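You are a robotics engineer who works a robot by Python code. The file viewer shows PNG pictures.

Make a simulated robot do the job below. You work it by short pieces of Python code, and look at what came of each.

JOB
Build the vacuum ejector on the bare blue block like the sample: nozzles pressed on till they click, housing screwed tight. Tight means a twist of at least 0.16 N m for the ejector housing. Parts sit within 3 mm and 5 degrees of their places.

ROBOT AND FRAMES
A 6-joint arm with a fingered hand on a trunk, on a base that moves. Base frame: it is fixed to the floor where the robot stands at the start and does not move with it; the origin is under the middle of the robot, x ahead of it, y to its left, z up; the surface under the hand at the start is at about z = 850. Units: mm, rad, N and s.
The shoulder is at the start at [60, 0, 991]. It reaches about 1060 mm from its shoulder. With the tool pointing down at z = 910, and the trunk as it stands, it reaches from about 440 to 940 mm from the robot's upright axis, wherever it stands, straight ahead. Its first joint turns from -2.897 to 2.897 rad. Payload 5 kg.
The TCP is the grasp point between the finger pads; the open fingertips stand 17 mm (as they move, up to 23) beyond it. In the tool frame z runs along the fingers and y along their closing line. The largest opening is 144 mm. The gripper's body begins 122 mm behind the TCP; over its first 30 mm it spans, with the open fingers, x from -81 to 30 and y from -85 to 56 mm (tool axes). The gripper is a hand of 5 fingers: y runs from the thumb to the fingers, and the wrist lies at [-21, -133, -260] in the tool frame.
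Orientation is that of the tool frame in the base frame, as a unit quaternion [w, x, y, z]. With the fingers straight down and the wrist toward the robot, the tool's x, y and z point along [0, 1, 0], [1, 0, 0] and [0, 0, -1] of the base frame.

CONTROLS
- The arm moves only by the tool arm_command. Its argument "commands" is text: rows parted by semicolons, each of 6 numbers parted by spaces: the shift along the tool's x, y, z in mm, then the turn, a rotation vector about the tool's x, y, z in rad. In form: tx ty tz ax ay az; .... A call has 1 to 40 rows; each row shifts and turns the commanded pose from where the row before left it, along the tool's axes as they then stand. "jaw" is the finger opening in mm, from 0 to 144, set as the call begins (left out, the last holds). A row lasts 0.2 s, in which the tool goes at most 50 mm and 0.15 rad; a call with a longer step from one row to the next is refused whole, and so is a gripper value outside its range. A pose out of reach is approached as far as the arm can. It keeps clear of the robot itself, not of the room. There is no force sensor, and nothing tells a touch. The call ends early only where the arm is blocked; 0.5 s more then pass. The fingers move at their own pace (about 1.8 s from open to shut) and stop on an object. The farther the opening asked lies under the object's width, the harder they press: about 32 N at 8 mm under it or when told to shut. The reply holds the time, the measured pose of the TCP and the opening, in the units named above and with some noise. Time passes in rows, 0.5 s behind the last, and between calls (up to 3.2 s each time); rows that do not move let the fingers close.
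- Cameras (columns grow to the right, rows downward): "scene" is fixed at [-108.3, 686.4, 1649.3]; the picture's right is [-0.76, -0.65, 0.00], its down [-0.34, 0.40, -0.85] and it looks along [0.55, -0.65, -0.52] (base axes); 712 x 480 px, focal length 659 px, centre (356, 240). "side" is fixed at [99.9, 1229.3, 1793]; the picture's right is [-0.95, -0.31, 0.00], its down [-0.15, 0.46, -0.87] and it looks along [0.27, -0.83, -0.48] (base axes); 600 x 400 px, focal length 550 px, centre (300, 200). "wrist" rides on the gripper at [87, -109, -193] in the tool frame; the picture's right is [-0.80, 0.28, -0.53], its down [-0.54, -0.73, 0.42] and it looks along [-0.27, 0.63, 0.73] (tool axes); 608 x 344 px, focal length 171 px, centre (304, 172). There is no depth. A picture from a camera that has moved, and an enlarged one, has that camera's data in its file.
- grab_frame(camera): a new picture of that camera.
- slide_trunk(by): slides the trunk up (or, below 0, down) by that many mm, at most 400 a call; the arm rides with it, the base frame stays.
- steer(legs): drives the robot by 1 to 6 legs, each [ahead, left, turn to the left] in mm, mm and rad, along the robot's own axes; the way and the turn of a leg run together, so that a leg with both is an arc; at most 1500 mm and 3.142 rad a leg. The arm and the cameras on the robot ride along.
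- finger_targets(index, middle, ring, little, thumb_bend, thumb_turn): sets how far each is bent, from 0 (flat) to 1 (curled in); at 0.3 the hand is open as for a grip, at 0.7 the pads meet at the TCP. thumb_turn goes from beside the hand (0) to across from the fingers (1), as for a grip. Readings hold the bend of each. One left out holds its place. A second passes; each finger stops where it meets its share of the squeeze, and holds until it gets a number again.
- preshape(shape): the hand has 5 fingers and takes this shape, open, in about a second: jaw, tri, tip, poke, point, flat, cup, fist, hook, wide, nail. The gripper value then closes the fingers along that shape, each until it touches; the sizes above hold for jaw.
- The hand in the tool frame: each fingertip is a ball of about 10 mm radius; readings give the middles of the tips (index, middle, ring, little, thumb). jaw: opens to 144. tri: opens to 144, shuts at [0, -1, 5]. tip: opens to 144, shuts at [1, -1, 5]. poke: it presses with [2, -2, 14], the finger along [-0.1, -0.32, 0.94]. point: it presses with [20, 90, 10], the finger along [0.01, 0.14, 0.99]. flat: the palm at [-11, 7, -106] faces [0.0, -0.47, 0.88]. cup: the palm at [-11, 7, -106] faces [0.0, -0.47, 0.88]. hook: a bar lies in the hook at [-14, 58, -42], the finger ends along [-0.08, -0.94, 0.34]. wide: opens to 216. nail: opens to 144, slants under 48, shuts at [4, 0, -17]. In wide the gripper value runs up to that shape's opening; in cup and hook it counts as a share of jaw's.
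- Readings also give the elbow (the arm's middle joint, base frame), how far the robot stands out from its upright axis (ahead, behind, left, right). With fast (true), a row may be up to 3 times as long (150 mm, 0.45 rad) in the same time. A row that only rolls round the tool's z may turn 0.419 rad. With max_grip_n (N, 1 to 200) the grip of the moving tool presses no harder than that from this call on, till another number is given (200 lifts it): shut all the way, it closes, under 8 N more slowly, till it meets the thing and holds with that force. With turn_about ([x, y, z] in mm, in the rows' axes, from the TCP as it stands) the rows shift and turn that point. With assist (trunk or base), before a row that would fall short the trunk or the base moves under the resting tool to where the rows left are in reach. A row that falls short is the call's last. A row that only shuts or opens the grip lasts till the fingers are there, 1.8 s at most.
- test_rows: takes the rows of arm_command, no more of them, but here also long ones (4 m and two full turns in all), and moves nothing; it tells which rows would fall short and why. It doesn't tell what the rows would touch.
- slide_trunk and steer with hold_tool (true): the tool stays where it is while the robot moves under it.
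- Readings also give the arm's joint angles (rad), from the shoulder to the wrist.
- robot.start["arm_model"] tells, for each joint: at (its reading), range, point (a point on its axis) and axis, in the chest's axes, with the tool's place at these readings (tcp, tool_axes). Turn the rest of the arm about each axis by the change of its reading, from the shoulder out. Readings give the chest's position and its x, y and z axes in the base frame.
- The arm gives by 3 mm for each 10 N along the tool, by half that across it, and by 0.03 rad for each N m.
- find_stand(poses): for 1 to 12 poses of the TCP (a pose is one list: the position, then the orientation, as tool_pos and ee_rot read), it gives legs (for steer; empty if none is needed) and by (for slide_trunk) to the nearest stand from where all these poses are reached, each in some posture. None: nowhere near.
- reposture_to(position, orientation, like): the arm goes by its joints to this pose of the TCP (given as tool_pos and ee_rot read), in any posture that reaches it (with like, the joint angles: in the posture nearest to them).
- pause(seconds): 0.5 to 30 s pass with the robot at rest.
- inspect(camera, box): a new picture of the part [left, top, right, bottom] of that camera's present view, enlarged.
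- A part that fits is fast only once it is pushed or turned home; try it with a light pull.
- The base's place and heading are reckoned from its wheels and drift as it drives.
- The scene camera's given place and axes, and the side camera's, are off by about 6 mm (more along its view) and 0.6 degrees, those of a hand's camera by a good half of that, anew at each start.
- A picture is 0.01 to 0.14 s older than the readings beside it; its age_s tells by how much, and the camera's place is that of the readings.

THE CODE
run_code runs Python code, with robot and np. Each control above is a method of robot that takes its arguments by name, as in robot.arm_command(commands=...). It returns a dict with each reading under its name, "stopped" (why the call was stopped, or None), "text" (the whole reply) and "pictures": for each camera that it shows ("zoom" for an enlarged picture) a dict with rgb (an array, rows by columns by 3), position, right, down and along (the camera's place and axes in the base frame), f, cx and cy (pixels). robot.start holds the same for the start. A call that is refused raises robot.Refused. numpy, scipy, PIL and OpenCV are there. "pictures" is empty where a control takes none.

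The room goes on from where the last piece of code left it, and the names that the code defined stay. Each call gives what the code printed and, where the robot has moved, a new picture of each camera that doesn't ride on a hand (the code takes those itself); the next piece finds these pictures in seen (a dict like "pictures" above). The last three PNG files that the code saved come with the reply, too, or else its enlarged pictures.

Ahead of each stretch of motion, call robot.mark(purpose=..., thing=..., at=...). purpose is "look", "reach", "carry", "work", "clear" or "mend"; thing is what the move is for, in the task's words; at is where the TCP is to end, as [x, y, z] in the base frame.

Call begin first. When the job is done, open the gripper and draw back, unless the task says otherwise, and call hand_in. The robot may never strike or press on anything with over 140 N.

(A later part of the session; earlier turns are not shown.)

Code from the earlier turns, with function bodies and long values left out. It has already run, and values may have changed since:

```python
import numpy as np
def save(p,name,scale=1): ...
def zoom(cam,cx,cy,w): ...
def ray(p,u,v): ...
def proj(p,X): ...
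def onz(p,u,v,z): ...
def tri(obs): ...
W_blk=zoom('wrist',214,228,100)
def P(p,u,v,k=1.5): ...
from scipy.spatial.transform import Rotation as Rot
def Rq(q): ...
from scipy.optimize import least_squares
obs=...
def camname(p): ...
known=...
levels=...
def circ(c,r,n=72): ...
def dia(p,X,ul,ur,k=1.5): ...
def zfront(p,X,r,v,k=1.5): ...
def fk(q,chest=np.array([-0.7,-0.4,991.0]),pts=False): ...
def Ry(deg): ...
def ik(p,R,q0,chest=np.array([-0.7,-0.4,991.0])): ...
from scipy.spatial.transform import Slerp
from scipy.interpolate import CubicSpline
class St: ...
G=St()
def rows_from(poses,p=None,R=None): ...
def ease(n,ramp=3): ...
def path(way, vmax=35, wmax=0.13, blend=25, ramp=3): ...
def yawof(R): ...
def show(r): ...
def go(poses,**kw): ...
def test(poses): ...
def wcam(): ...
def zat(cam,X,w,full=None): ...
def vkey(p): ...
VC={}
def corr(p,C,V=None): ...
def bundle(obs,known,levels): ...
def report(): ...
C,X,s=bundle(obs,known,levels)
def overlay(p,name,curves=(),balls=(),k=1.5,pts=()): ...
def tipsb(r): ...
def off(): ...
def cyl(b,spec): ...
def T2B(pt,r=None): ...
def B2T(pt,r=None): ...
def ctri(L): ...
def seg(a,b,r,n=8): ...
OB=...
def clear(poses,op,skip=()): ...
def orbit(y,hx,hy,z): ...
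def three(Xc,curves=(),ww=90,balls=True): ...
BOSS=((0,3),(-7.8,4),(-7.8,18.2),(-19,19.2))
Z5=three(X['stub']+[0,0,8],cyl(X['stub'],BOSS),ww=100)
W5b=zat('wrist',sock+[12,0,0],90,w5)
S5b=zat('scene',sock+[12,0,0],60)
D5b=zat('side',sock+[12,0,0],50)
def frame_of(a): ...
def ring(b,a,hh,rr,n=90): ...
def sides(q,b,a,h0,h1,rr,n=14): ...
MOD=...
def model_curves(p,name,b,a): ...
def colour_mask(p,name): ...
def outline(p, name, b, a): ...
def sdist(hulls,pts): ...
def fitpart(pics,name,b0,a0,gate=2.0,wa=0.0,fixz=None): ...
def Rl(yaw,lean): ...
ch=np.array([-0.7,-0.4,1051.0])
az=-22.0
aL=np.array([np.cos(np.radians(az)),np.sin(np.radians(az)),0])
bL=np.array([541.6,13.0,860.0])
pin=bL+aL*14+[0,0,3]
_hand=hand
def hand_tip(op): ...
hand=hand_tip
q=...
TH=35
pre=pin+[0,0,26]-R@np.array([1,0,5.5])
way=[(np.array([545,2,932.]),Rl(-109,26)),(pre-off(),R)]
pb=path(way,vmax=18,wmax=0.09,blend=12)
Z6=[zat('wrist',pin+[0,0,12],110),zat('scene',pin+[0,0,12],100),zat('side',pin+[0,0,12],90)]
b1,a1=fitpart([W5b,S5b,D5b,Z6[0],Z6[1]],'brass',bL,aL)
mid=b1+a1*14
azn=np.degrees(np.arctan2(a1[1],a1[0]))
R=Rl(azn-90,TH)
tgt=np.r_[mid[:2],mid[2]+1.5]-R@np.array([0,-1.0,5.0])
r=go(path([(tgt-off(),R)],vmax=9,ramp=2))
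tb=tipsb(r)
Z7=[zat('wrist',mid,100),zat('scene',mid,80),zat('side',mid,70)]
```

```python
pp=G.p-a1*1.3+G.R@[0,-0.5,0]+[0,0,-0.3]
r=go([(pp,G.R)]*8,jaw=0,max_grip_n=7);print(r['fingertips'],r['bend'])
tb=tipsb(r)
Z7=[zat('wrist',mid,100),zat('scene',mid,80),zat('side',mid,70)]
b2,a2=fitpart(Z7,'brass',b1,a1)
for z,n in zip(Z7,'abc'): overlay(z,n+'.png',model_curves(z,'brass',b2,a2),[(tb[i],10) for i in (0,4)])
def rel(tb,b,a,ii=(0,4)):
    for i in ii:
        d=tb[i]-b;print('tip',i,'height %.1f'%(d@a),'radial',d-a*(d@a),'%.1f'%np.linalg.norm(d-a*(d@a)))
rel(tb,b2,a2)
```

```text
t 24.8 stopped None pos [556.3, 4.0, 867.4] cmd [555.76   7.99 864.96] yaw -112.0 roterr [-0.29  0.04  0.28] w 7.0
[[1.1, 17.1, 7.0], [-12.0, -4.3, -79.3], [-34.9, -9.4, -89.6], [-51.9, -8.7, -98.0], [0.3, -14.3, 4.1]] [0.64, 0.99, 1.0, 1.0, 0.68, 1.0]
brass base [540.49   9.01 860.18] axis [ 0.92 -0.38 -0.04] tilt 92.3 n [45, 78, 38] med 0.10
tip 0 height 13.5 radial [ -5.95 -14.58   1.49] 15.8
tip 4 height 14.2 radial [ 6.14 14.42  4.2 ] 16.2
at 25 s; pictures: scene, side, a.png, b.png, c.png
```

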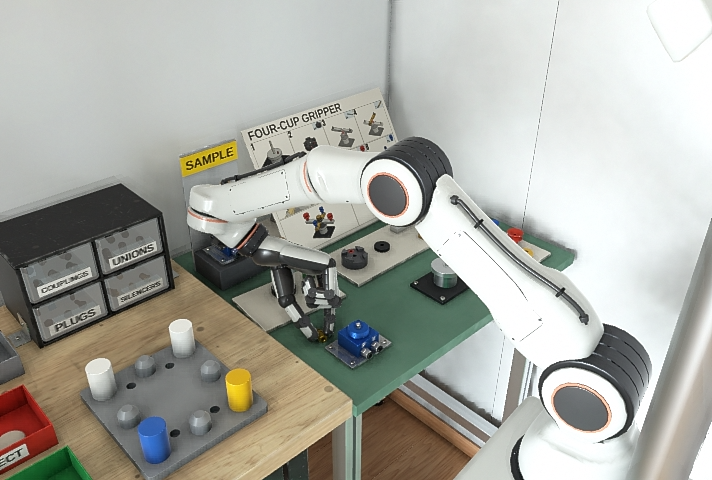

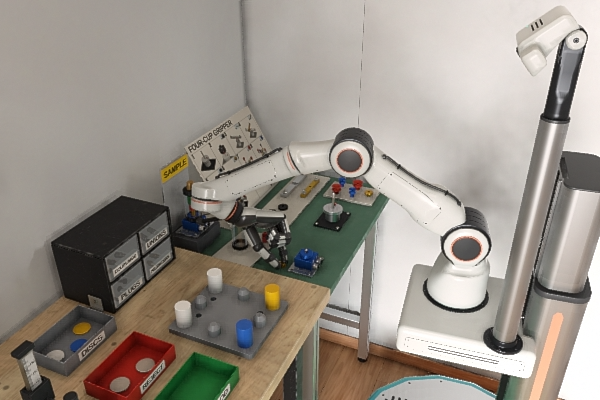

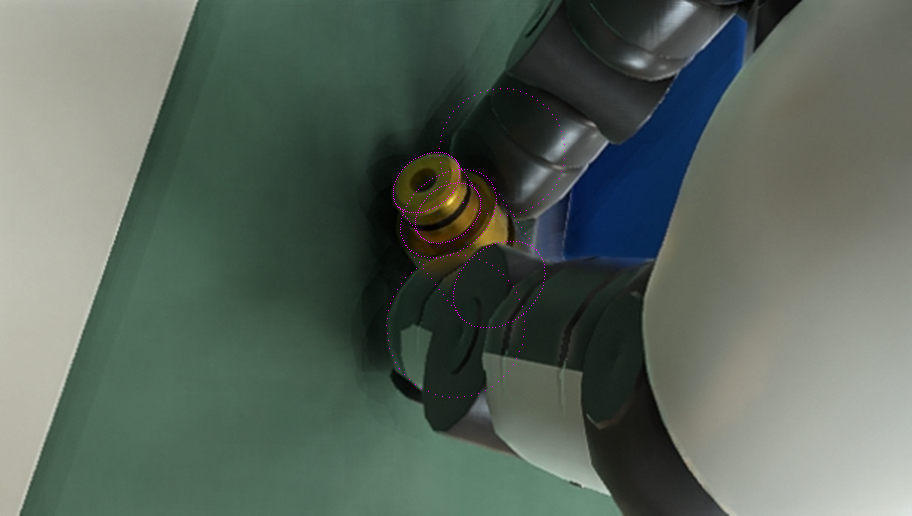

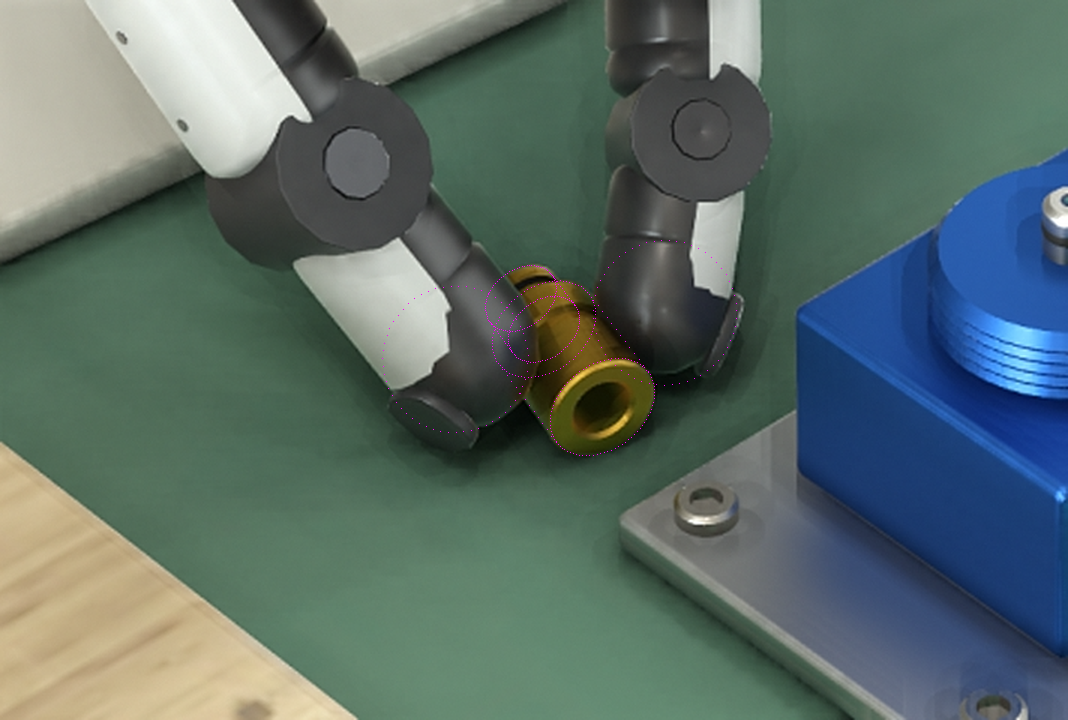

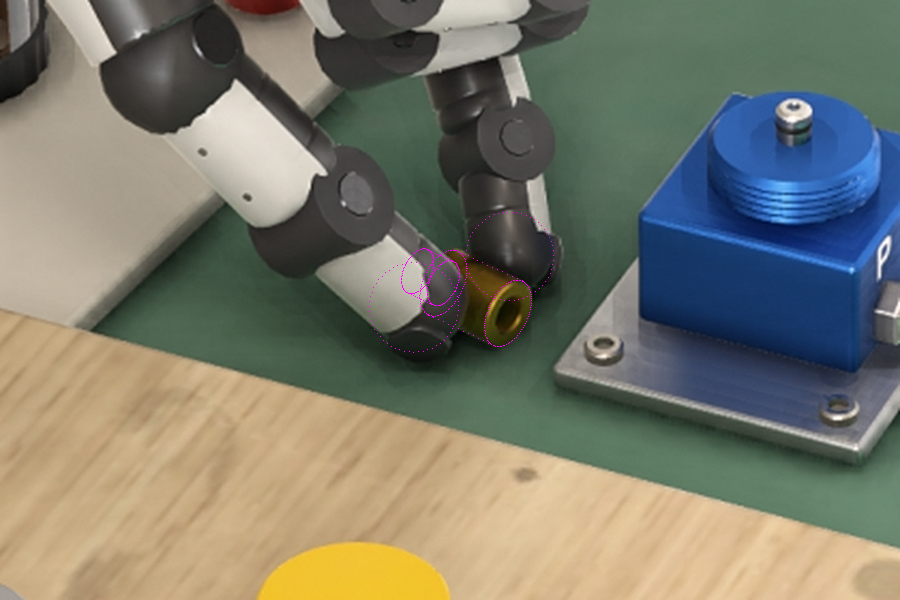

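```python
robot.mark(purpose='carry',thing='brass nozzle',at=(np.array(r['tool_pos'])+[0,0,22]).tolist())
bT,aT=B2T(b2),a2@Rq(G.last['ee_rot']);print(bT,aT)
r=go(path([(G.p+[0,0,24],G.R)],vmax=8,ramp=2));print(r['fingertips'],r['bend'])
def inhand(name,bT,aT,ws=(100,80,70),ii=(0,4),cen=14,extra=(),**kw):
    b=T2B(bT);a=Rq(G.last['ee_rot'])@aT;c=b+a*cen
    Z=[zat('wrist',c,ws[0]),zat('scene',c,ws[1]),zat('side',c,ws[2])]
    b,a=fitpart(Z,name,b,a,**kw);tb=tipsb(G.last)
    for z,n in zip(Z,'abc'): overlay(z,n+'.png',model_curves(z,name,b,a)+list(extra))
    rel(tb,b,a,ii);bT,aT=B2T(b),a@Rq(G.last['ee_rot']);print('in tool',bT,np.round(aT,3))
    return b,a,bT,aT,Z
b3,a3,bT,aT,Z8=inhand('brass',bT,aT)
```

```text
[-9.42  1.26 15.4 ] [ 0.84  0.01 -0.54]
t 26.1 stopped None pos [555.3, 6.0, 889.6] cmd [555.76   7.99 888.96] yaw -112.0 roterr [ 0.04 -0.17  0.3 ] w 6.3
[[1.4, 16.0, 7.9], [-11.6, -4.4, -76.6], [-34.9, -7.9, -87.9], [-52.3, -9.6, -95.9], [0.1, -15.4, 4.6]] [0.65, 0.98, 0.99, 1.0, 0.68, 1.0]
brass base [540.3   12.64 880.88] axis [ 0.93 -0.36 -0.02] tilt 91.1 n [48, 75, 40] med 0.07
tip 0 height 12.7 radial [ -5.94 -15.7    1.64] 16.9
tip 4 height 14.1 radial [ 5.28 13.6   5.17] 15.5
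in tool [-8.47 -0.52 16.53] [ 0.83 -0.02 -0.56]
at 26 s; pictures: scene, side, a.png, b.png, c.png
```

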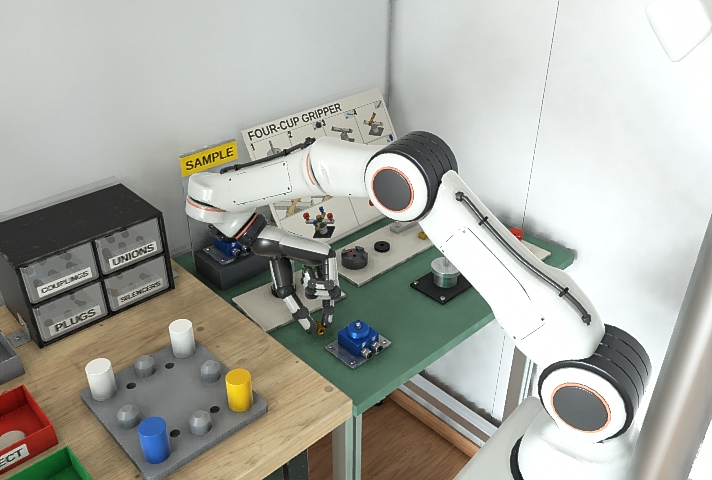

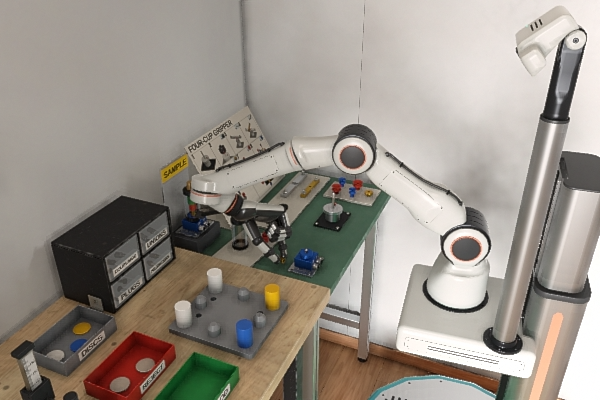

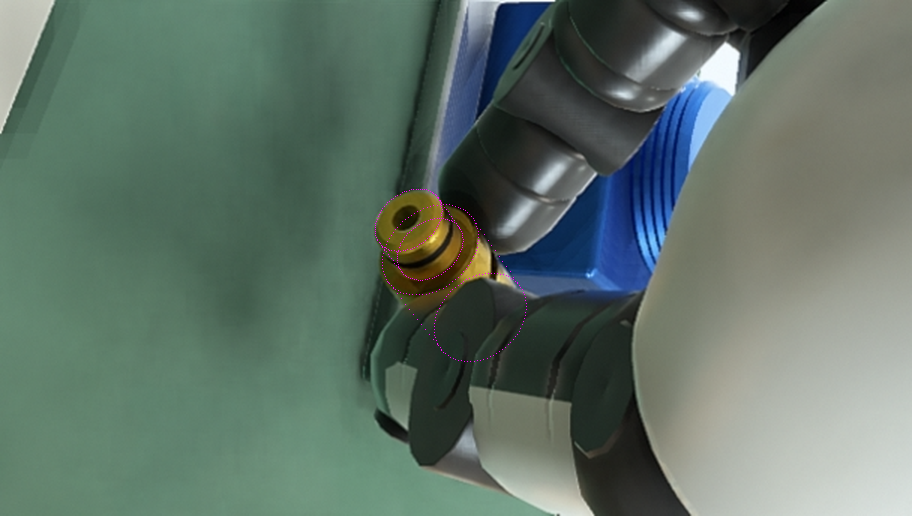

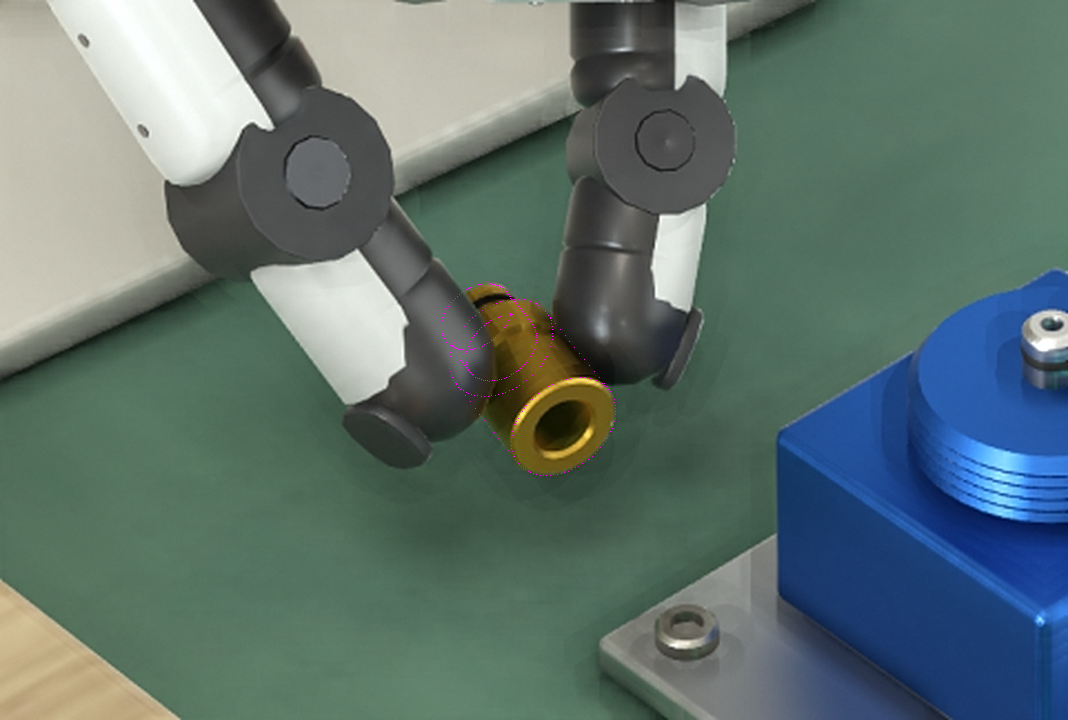

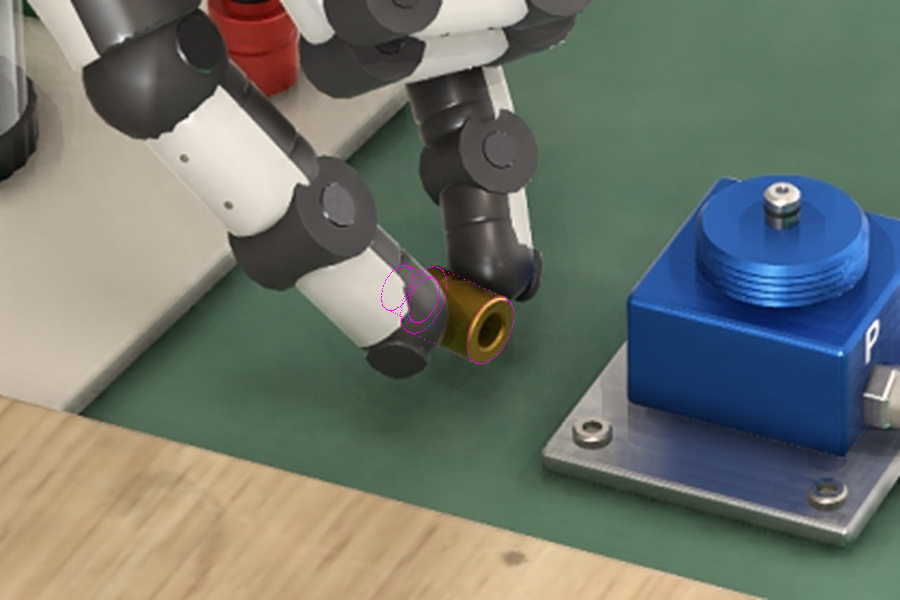

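```python
def upright(R,aT):
    a=R@aT;v=np.cross(a,[0,0,1.]);n=np.linalg.norm(v)
    return Rot.from_rotvec(v/n*np.arcsin(n)).as_matrix()@R if n>1e-9 else R
def jcheck(pb,verbose=False):
    q=np.array(G.last['joint angles']);mx=np.zeros(7);em=0;chz=np.array([-0.7,-0.4,G.last['chest position'][2]])
    for p,R_ in pb:
        q2,e=ik(p,R_,q,chz);mx=np.maximum(mx,np.abs(q2-q));em=max(em,e);q=q2
        if verbose: print(q)
    return mx,round(em,1),q
RP=upright(Rl(15,-55),aT)
hov=X['stub']+[0,0,5]-RP@bT;print(hov)
for mids in ([(-85,14),(-40,-5),(0,-28)],[(-80,14),(-25,3),(12,-20)],[(-75,20),(-15,10),(15,-15)]):
    way=[(np.array([552,0,922.]),Rl(*mids[0])),(np.array([535,-12,938.]),Rl(*mids[1])),(np.array([505,-22,942.]),Rl(*mids[2])),(hov+[0,0,8],upright(Rl(15,-55),aT)),(hov,RP)]
    pb=path(way,vmax=20,wmax=0.135,blend=20);c_=clear(pb,10)
    print(len(pb),jcheck(pb),{k_:v for k_,v in c_.items() if v<40})
```

```text
[486.77 -31.96 928.05]
24 (array([0.11, 0.11, 0.  , 0.12, 0.68, 0.19, 0.79]), np.float64(0.0), array([ 0.67,  0.42,  0.  ,  2.07,  0.66,  1.57, -1.73])) {'housing': 37.0, 'block': 10.6}
26 (array([0.11, 0.09, 0.  , 0.12, 0.55, 0.18, 0.63]), np.float64(0.0), array([ 0.67,  0.42,  0.  ,  2.07,  0.66,  1.57, -1.73])) {'housing': 36.7, 'block': 10.6}
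27 (array([0.11, 0.09, 0.  , 0.1 , 0.56, 0.17, 0.65]), np.float64(0.0), array([ 0.67,  0.42,  0.  ,  2.07,  0.66,  1.57, -1.73])) {'housing': 36.1, 'block': 10.6}
at 26 s; pictures: none, as the robot has not moved
```

```python
q0=np.array(G.last['joint angles']);q1=np.array([0.67,0.42,0,2.07,0.66,1.57,-1.73])
q1,_=ik(hov+[0,0,8],RP,q1,ch)
ss=np.linspace(0,1,13)[1:]
Rs=[fk(q0+(q1-q0)*s_,ch)[1] for s_ in ss];Rs[-1]=RP
ctrl=np.array([G.p,[552,0,925],[530,-14,940],[500,-27,942],hov+[0,0,8]]);cs=CubicSpline([0,.22,.5,.8,1],ctrl)
way=[(cs(s_),R_) for s_,R_ in zip(ss,Rs)]+[(hov,RP)]
pb=path(way,vmax=20,wmax=0.135,blend=12);c_=clear(pb,10)
print(len(pb),jcheck(pb),{k_:v for k_,v in c_.items() if v<60})
for p,R_ in pb[::2]: print(p,R_[:,2],'nozzle',p+R_@bT, p+R_@(bT+27*aT))
test(pb)
```

```text
28 (array([0.03, 0.05, 0.  , 0.08, 0.1 , 0.07, 0.16]), np.float64(0.0), array([ 0.67,  0.42,  0.  ,  2.07,  0.66,  1.57, -1.73])) {'housing': 6.3, 'sample': 32.8, 'red': 6.4, 'green': 39.4, 'drawers': 45.4, 'block': 10.6, 'post': 53.5, 'tray': 33.0, 'bench': 56.8}
[555.79   7.78 890.42] [-0.54  0.23 -0.81] nozzle [540.69  14.59 882.03] [565.93   5.05 881.03]
[556.06   6.31 900.69] [-0.59  0.34 -0.73] nozzle [540.21  13.63 894.34] [565.74   5.74 890.47]
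[555.16   3.78 913.14] [-0.66  0.46 -0.6 ] nozzle [538.54  11.23 909.51] [564.21   6.44 902.68]
[552.6    0.72 922.76] [-0.7   0.55 -0.45] nozzle [535.46   7.73 921.29] [561.2    6.52 913.23]
[548.49  -2.78 929.86] [-0.73  0.61 -0.32] nozzle [530.97   3.4  929.69] [556.85   5.72 922.36]
[542.97  -6.61 934.82] [-0.74  0.64 -0.21] nozzle [525.15  -1.36 934.94] [551.23   3.85 930.23]
[536.22 -10.64 938.1 ] [-0.75  0.65 -0.14] nozzle [518.22  -6.09 937.47] [544.32   0.84 937.02]
[528.48 -14.72 940.27] [-0.75  0.65 -0.11] nozzle [510.57 -10.37 937.92] [536.12  -3.17 942.86]
[520.05 -18.7  941.74] [-0.74  0.66 -0.13] nozzle [502.75 -13.92 936.94] [526.74  -7.86 947.76]
[511.38 -22.44 942.46] [-0.7   0.69 -0.18] nozzle [495.48 -16.67 934.8 ] [516.48 -12.73 951.3 ]
[503.   -25.82 942.24] [-0.63  0.73 -0.27] nozzle [489.47 -18.76 931.66] [505.94 -17.21 953.  ]
[495.5 -28.7 940.9] [-0.51  0.77 -0.38] nozzle [485.37 -20.5  927.67] [495.97 -20.73 952.5 ]
[489.56 -30.93 938.22] [-0.34  0.8  -0.49] nozzle [483.64 -22.27 922.88] [487.63 -22.83 949.58]
[486.77 -31.96 931.97] [-0.23  0.8  -0.56] nozzle [483.62 -23.47 915.76] [483.62 -23.47 942.76]
every row is in reach
fingertips at the last pose, as now bent (base frame): [[500.0, -23.0, 925.0], [501.0, -103.0, 961.0], [503.0, -125.0, 948.0], [505.0, -141.0, 938.0], [471.0, -33.0, 925.0]]
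at 26 s; pictures: scene, side
```

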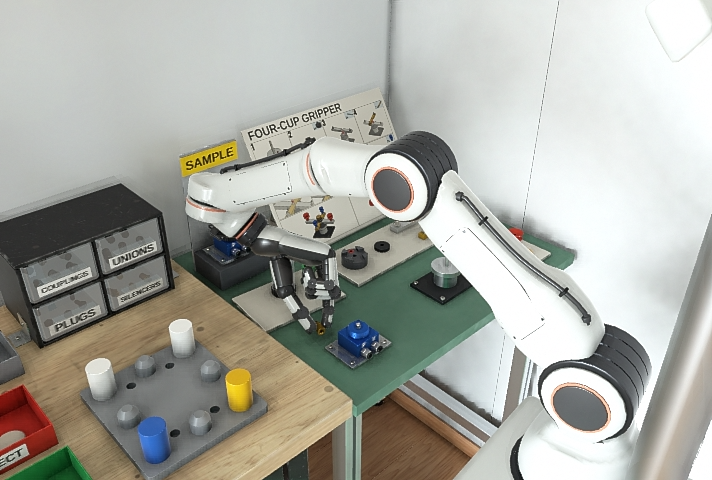

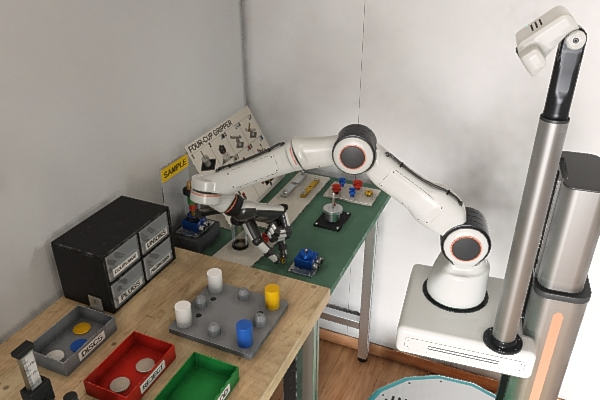

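```python
Rv=Slerp([0,.25,.6,.8,1],Rot.from_matrix([G.R,Rl(-80,14),Rl(-25,3),Rl(5,-22),RP]))
best=[]
for wgt in (0.3,0.45,0.6):
    Rm=[Slerp([0,1],Rot.from_matrix([Rv(s_).as_matrix(),R_]))(wgt).as_matrix() for s_,R_ in zip(ss,Rs)]
    ctrl=np.array([G.p,[545,0,928],[522,-14,945],[497,-27,944],hov+[0,0,8]]);cs=CubicSpline([0,.22,.5,.8,1],ctrl)
    way=[(cs(s_),R_) for s_,R_ in zip(ss,Rm)]+[(hov,RP)]
    pb=path(way,vmax=20,wmax=0.14,blend=12);c_=clear(pb,10)
    nz=min((p+R_@(bT+hh*aT))[2]-8 for p,R_ in pb for hh in (0,27) if np.linalg.norm((p+R_@bT-X['stub'])[:2])<55 and np.linalg.norm((p+R_@bT-X['stub'])[:2])>15)
    print(wgt,len(pb),jcheck(pb),{k_:v for k_,v in c_.items() if v<60},nz);best.append(pb)
```

```text
0.3 23 (array([0.08, 0.1 , 0.  , 0.1 , 0.21, 0.16, 0.29]), np.float64(0.0), array([ 0.67,  0.42,  0.  ,  2.07,  0.66,  1.57, -1.73])) {'housing': 35.9, 'drawers': 47.8, 'block': 10.6, 'post': 53.5, 'bench': 56.5} 908.0402396387224
0.45 23 (array([0.06, 0.08, 0.  , 0.08, 0.15, 0.14, 0.23]), np.float64(0.0), array([ 0.67,  0.42,  0.  ,  2.07,  0.66,  1.57, -1.73])) {'housing': 34.9, 'drawers': 47.5, 'block': 10.6, 'post': 53.5, 'bench': 56.6} 909.0988314154527
0.6 23 (array([0.05, 0.05, 0.  , 0.05, 0.12, 0.11, 0.2 ]), np.float64(0.0), array([ 0.67,  0.42,  0.  ,  2.07,  0.66,  1.57, -1.73])) {'housing': 34.0, 'drawers': 47.2, 'block': 10.6, 'post': 53.5, 'bench': 56.8} 914.5121734136915
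at 26 s; pictures: none, as the robot has not moved
```

```python
pb=best[1];test(pb)
robot.mark(purpose='carry',thing='brass nozzle',at=hov.tolist())
r=go(pb);print(r['fingertips'],r['joint angles'])
b3,a3,bT,aT,Z9=inhand('brass',bT,aT,cen=5,extra=cyl(X['stub'],BOSS))
print('base - stub',b3-X['stub'])
```

```text
every row is in reach
fingertips at the last pose, as now bent (base frame): [[500.0, -23.0, 925.0], [501.0, -103.0, 961.0], [503.0, -125.0, 948.0], [505.0, -141.0, 939.0], [470.0, -34.0, 926.0]]
t 31.9 stopped None pos [486.5, -34.1, 929.5] cmd [486.77 -31.96 928.05] yaw 15.0 roterr [ 0.16  0.17 -0.04] w 5.6
[[1.4, 16.0, 7.9], [-11.6, -4.3, -76.8], [-36.0, -7.5, -88.4], [-52.3, -9.6, -95.9], [-0.5, -15.3, 3.7]] [0.675, 0.415, 0.0, 2.072, 0.653, 1.574, -1.737]
brass base [484.24 -21.88 912.3 ] axis [ 0.04 -0.1   0.99] tilt 6.0 n [40, 73, 61] med 0.13
tip 0 height 14.3 radial [15.18  0.39 -0.56] 15.2
tip 4 height 15.8 radial [-13.92 -11.94  -0.61] 18.3
in tool [-7.45  1.36 19.82] [ 0.77 -0.01 -0.64]
base - stub [0.62 1.59 5.46]
at 32 s; pictures: scene, side, a.png, b.png, c.png
```

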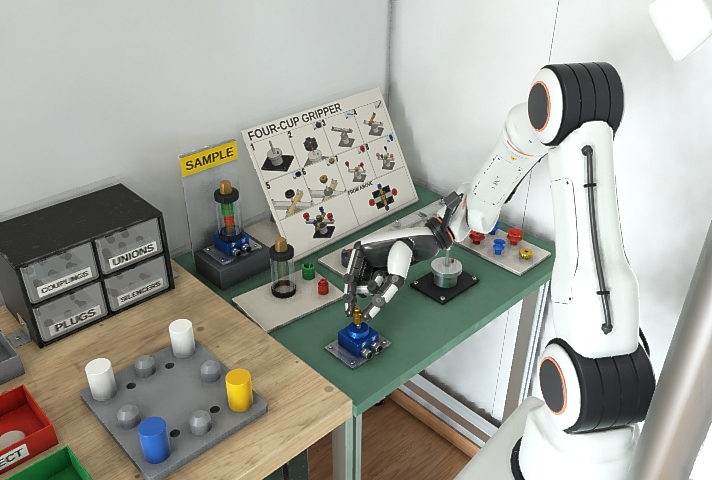

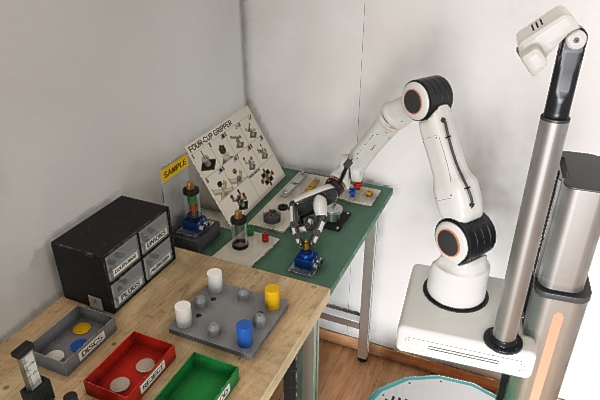

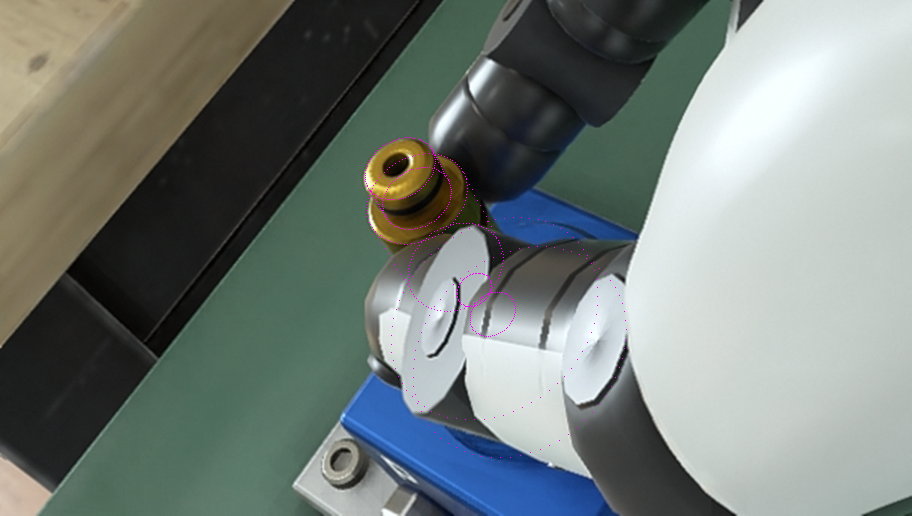

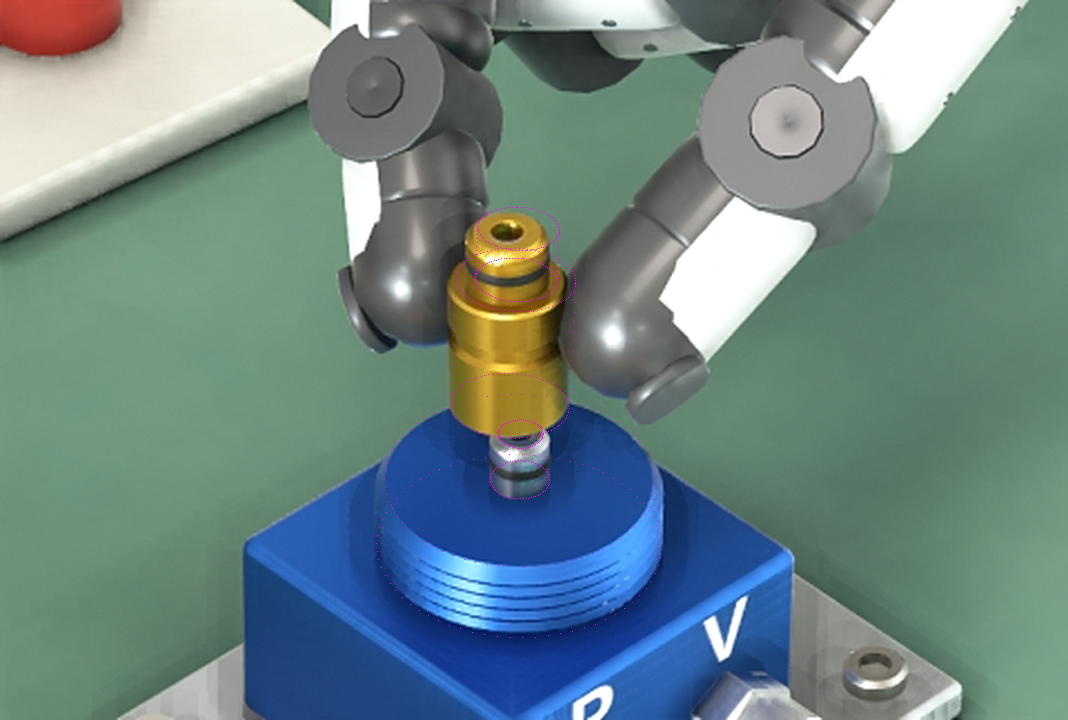

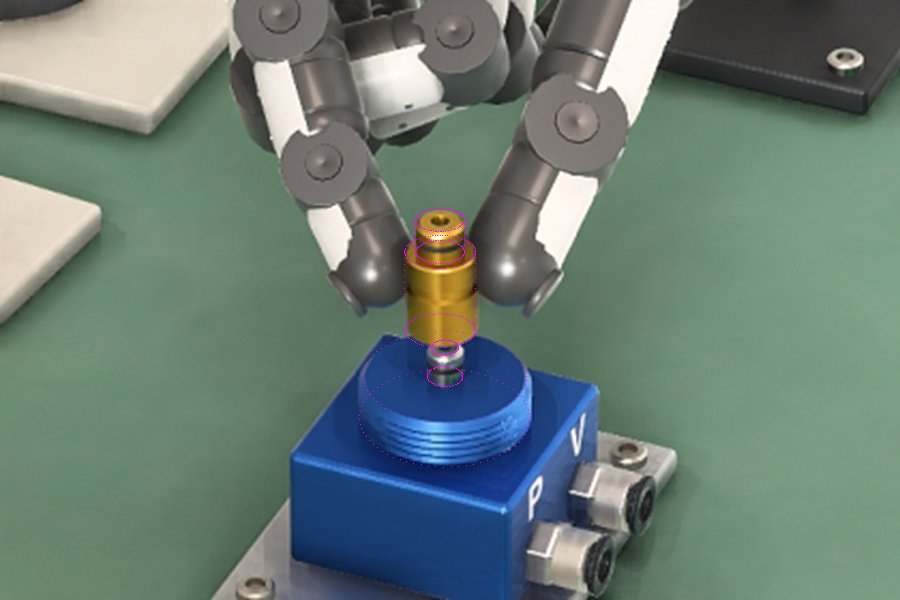

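```python
top,e=ctri([P(Z9[0],397,164),P(Z9[1],507,232),P(Z9[2],441,220)]);print(top,e)
print(ctri([P(Z9[1],507,232),P(Z9[2],441,220)]),ctri([P(Z9[0],397,164),P(Z9[1],507,232)]))
print('screw',proj(corr(Z9[0],C),X['scr2'])*1.5)
w9=wcam();save(w9,'a.png',2)
S9=zat('scene',X['stub']+[0,0,12],50);D9=zat('side',X['stub']+[0,0,12],42)
save(S9,'b.png',1.5);save(D9,'c.png',1.5)
```

```text
[485.5  -23.59 939.87] [0.31, 0.75, 0.83]
(array([483.64, -20.26, 942.56]), [0.08, 0.08]) (array([486.07, -23.31, 939.36]), [0.13, 0.13])
screw [323.17 456.79]
at 32 s; pictures: a.png, b.png, c.png
```

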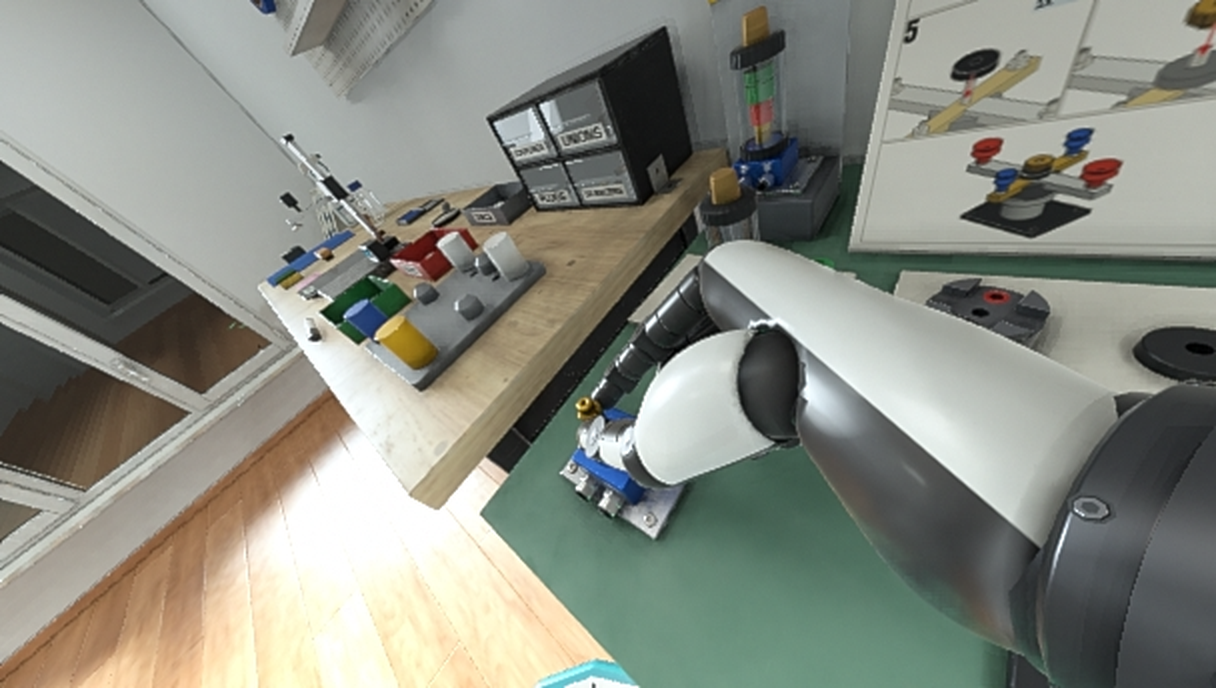

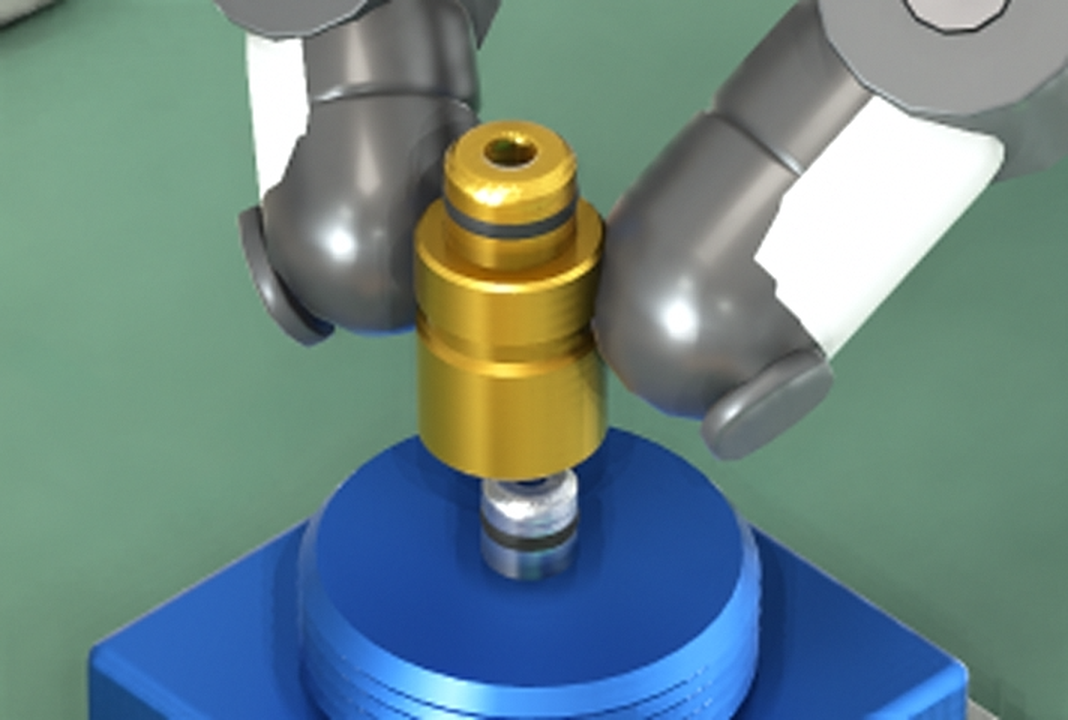

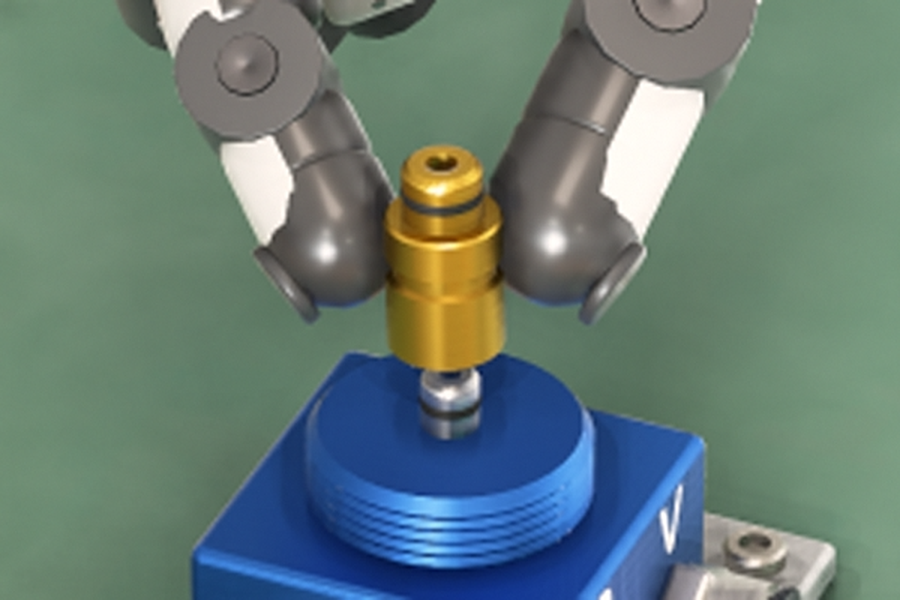

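```python
W9a=zoom('wrist',312,240,100);W9b=zoom('wrist',535,165,145);W9c=zoom('wrist',300,110,300)
overlay(W9a,'a.png',k=2,pts=[X['scr2'],X['scr3']]);overlay(W9b,'b.png',k=2,pts=[X['hub'],X['hubr'],X['disc']]);overlay(W9c,'c.png',k=2,pts=[X[n] for n in ('hous','stop','yel','pin1','pin2','knot','knot2','ss3')])
```

```text
at 32 s; pictures: a.png, b.png, c.png
```

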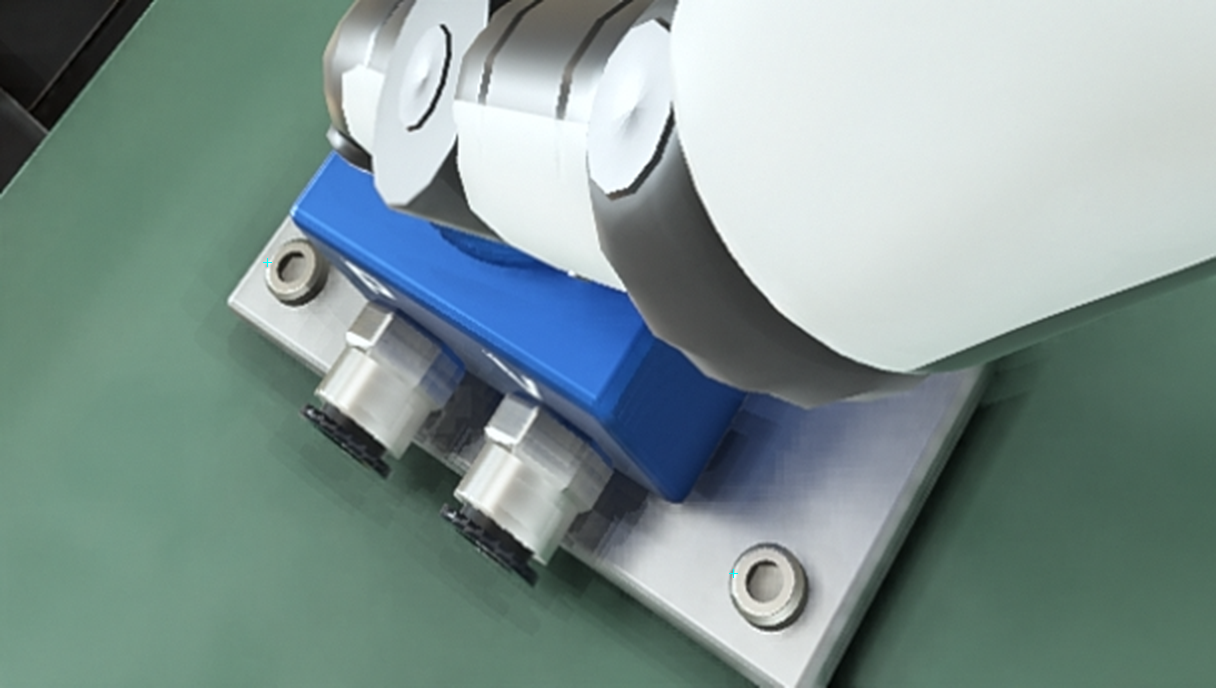

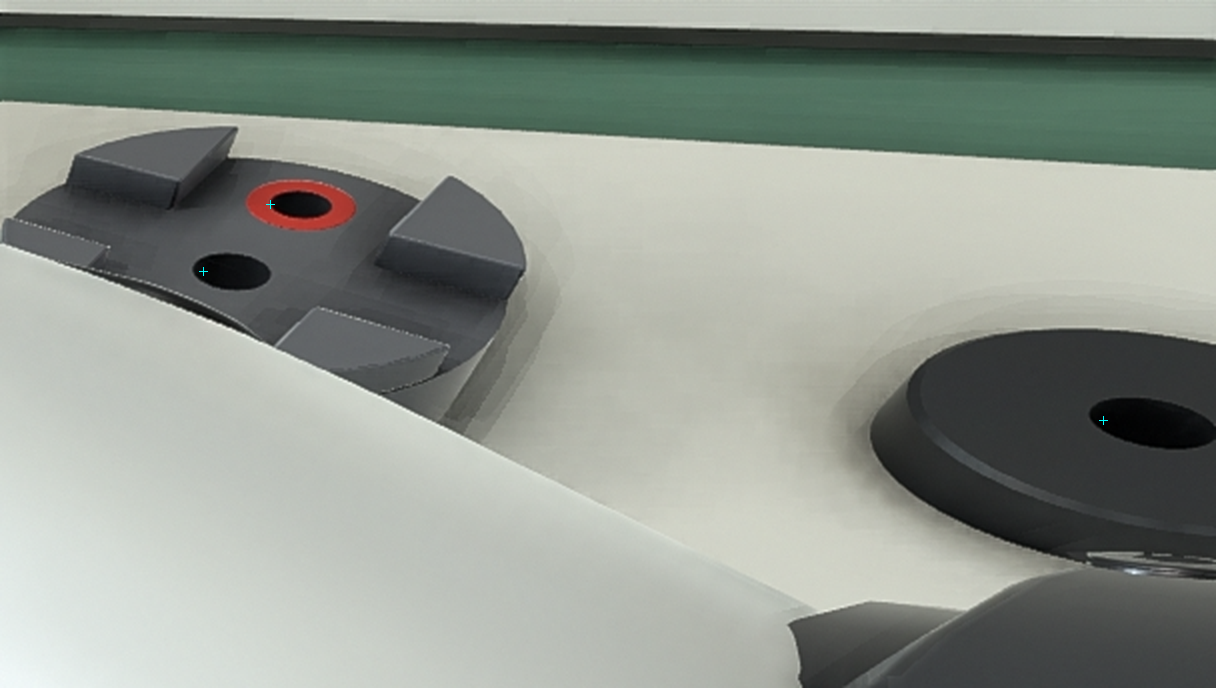

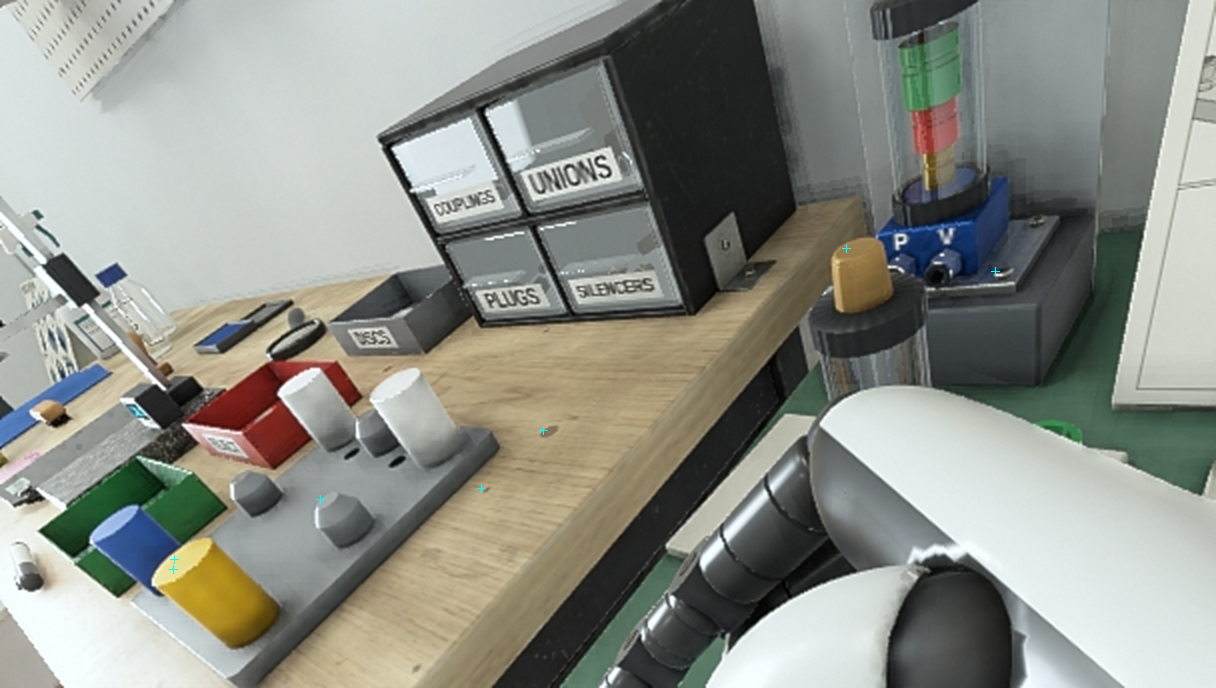

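```python
obs['scr2'].append(P(W9a,292,268,2));obs['scr3'].append(P(W9a,766,582,2))
obs['hub'].append(P(W9b,231,271,2));obs['hubr'].append(P(W9b,301,204,2));obs['disc'].append(P(W9b,1152,423,2))
obs['knot'].append(P(W9c,549,431,2));obs['knot2'].append(P(W9c,485,489,2));obs['ss3'].append(P(W9c,1003,270,2))
print(proj(corr(Z5[0],C),X['scr1'])*2,proj(corr(W5b,C),X['scr1'])*2)
obs['scr1'].append(P(W5b,946,465,2))
obs['scr4']=[P(W_blk,661,246),P(Z5[0],323,109,2)]
obs['n_top']=[P(Z9[0],397,164),P(S9,511,150),P(D9,440,161)]
import inspect as _i
def bundle(obs,known,levels,sv=(1.0,.002)):
    names=list(obs)
    X0=np.array([tri(obs[n])[0] for n in names])
    views=sorted({vkey(o[0]) for n in names for o in obs[n] if camname(o[0])=='wrist'});nv=len(views)
    def res(x):
        C=x[:18].reshape(3,6);Vv=x[18:18+6*nv].reshape(-1,6);X=x[18+6*nv:].reshape(-1,3);r=[];V=dict(zip(views,Vv));cache={}
        def cc(p):
            if id(p) not in cache: cache[id(p)]=corr(p,C,V)
            return cache[id(p)]
        for i,s in enumerate((1,1,.55)):
            r+=list(C[i,:3]/(np.array([3.5,3.5,6])*s))+list(C[i,3:]/(0.007*s))
        r+=list((Vv/np.repeat(sv,3)).ravel())
        for n,Xi in zip(names,X):
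            for p,u,v in obs[n]:
                r+=list((proj(cc(p),Xi)-[u+.5,v+.5])/0.6)
        for (p,u,v),Xk,s in known:
            q=cc(p);sc=q['f']/np.linalg.norm(Xk-q['position'])
            r+=list((proj(q,Xk)-[u+.5,v+.5])/(s*sc))
        for L in levels:
            zs=np.array([X[names.index(n),2] for n in L]); r+=list((zs-zs.mean())/0.2)
        return np.array(r)
    s=least_squares(res,np.r_[np.zeros(18+6*nv),X0.ravel()],loss='soft_l1',x_scale='jac',max_nfev=40)
    VC.clear();VC.update(dict(zip(views,s.x[18:18+6*nv].reshape(-1,6))))
    return s.x[:18].reshape(3,6),dict(zip(names,s.x[18+6*nv:].reshape(-1,3))),s
levels[0]=['scr1','scr2','scr3','scr4']
Xold=dict(X)
C,X,s=bundle(obs,known,levels);report()
b3,a3=fitpart([Z9[0],S9,D9,Z9[1],Z9[2]],'brass',X['n_top']-[0,0,27.6],[0,0,1]);print(b3-X['stub'],X['n_top']-X['stub'])
for z,n in zip([Z9[0],S9,D9],'abc'): overlay(z,n+'.png',model_curves(z,'brass',b3,a3)+cyl(X['stub'],BOSS))
rel(tipsb(G.last),b3,a3)
```

```text
[105.64 668.99] [950.72 464.1 ]
[[ 2.72  0.51  0.26]
 [ 0.18 -0.99 -2.17]
 [-1.03  1.87  1.67]] [[ 0.02 -0.12 -0.6 ]
 [ 0.08  0.1   0.11]
 [ 0.02  0.4   0.19]] 0.6569799204470239
view [ 0.53  0.94 -0.04] [ 0.03  0.02 -0.04]
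view [-1.43  0.2   0.28] [-0.01 -0.04  0.03]
view [ 0.22 -0.21  0.06] [0.   0.04 0.03]
view [-0.1  -0.33 -0.15] [-0.02  0.04  0.02]
brass [645.16 -10.84 887.49] [[0.1, -0.3], [-0.1, -0.3], [-0.3, 0.5], [-0.2, 0.2]]
red [640.21 -98.63 889.49] [[-0.3, 0.1], [-0.0, 0.1], [0.1, 0.3], [0.1, -0.1]]
green [ 700.91 -119.49  887.77] [[0.2, -0.9], [-2.1, 0.2], [-1.6, 2.5]]
hous [702.94 -48.7  982.67] [[-0.3, 0.3], [-0.5, -0.7], [-1.3, 0.9], [0.1, -0.3]]
stub [484.06 -24.34 906.05] [[-0.0, 0.0], [-0.5, -0.2], [-0.1, 0.4]]
scr1 [516.35  13.52 859.94] [[0.2, 0.6], [0.5, 0.1], [0.2, -0.5], [-0.1, -0.1]]
scr2 [459.71  19.37 859.74] [[0.1, 0.1], [0.1, -0.3], [-0.0, -0.2], [-0.0, -0.0]]
scr3 [451.53 -62.16 859.75] [[0.0, -0.1], [0.2, 0.2], [0.1, -0.2], [-0.1, 0.0]]
cup1 [ 508.54 -468.32  883.32] [[0.0, 0.4], [-0.0, -0.1], [0.1, -0.1], [0.2, -0.3]]
cup2 [ 442.97 -521.96  883.33] [[0.1, -0.0], [0.0, 0.0], [-0.1, -0.1]]
knob [ 394.5  -486.56  875.61] [[0.1, 0.1], [-0.2, -0.4], [0.3, -0.2], [-0.0, 1.4]]
bscr [ 435.44 -341.37  862.03] [[-0.1, 0.2], [-0.2, -0.3], [0.1, 0.3]]
h1 [636.95 267.47 915.14] [[-0.2, 0.2], [0.3, -0.1], [0.2, -0.2]]
h2 [643.72 334.25 915.15] [[-0.1, 0.3], [-0.0, -0.3], [0.0, 0.2]]
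yel [486.3  246.36 969.04] [[-0.0, -0.0], [0.4, 0.2], [0.1, -0.3]]
pin1 [566.68 237.87 941.96] [[-0.5, -0.1], [0.1, 0.2], [0.1, 1.4]]
pin2 [493.87 315.85 941.88] [[0.5, 0.2], [-0.8, -0.2], [-0.1, -0.1]]
pin3 [580.97 377.19 941.83] [[0.3, 0.2], [-0.2, -0.2], [-0.0, -0.5]]
knot [689.04 166.94 901.07] [[-0.0, 0.1], [0.1, 0.1], [-0.2, -0.3]]
knot2 [629.14 176.93 901.07] [[-0.1, -0.1], [-0.0, -0.1], [-0.6, 0.3], [0.7, -0.2]]
ss1 [880.89  -3.69 909.14] [[-0.2, -0.6], [-0.1, 0.0], [-0.1, -0.7], [0.2, 0.0]]
ss2 [824.11   1.91 909.27] [[0.1, 0.0], [0.0, 0.1], [0.9, -0.0], [-0.1, 0.3]]
ss3 [815.78 -79.4  909.33] [[0.8, -0.1], [-0.3, 0.1], [-0.2, 0.1], [-0.3, 0.1], [0.0, 0.3]]
stop [ 848.46  -41.81 1060.37] [[-0.1, 0.7], [0.3, 0.0], [1.3, -0.5]]
hub [ 664.28 -223.46  877.15] [[-0.2, -0.0], [0.1, 0.4], [0.2, -0.1], [0.1, -0.0]]
hubr [ 681.16 -231.72  877.37] [[-0.1, 0.0], [0.6, 0.1], [-0.1, -0.3], [-0.1, 0.0]]
disc [ 655.61 -307.91  868.2 ] [[0.4, -0.1], [-0.2, 0.1], [-0.0, -0.1]]
scr4 [508.06 -67.9  859.74] [[0.1, -0.3], [0.2, 0.1]]
n_top [484.88 -22.19 940.86] [[0.0, 0.1], [-0.1, -0.4], [0.2, 0.6]]
brass base [484.17 -22.3  912.82] axis [0.02 0.02 1.  ] tilt 1.7 n [40, 162, 126, 101, 68] med 0.07
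[0.11 2.04 6.77] [ 0.83  2.15 34.81]
tip 0 height 13.4 radial [15.59 -0.9  -0.24] 15.6
tip 4 height 14.0 radial [-13.46 -13.39   0.54] 19.0
at 32 s; pictures: a.png, b.png, c.png
```

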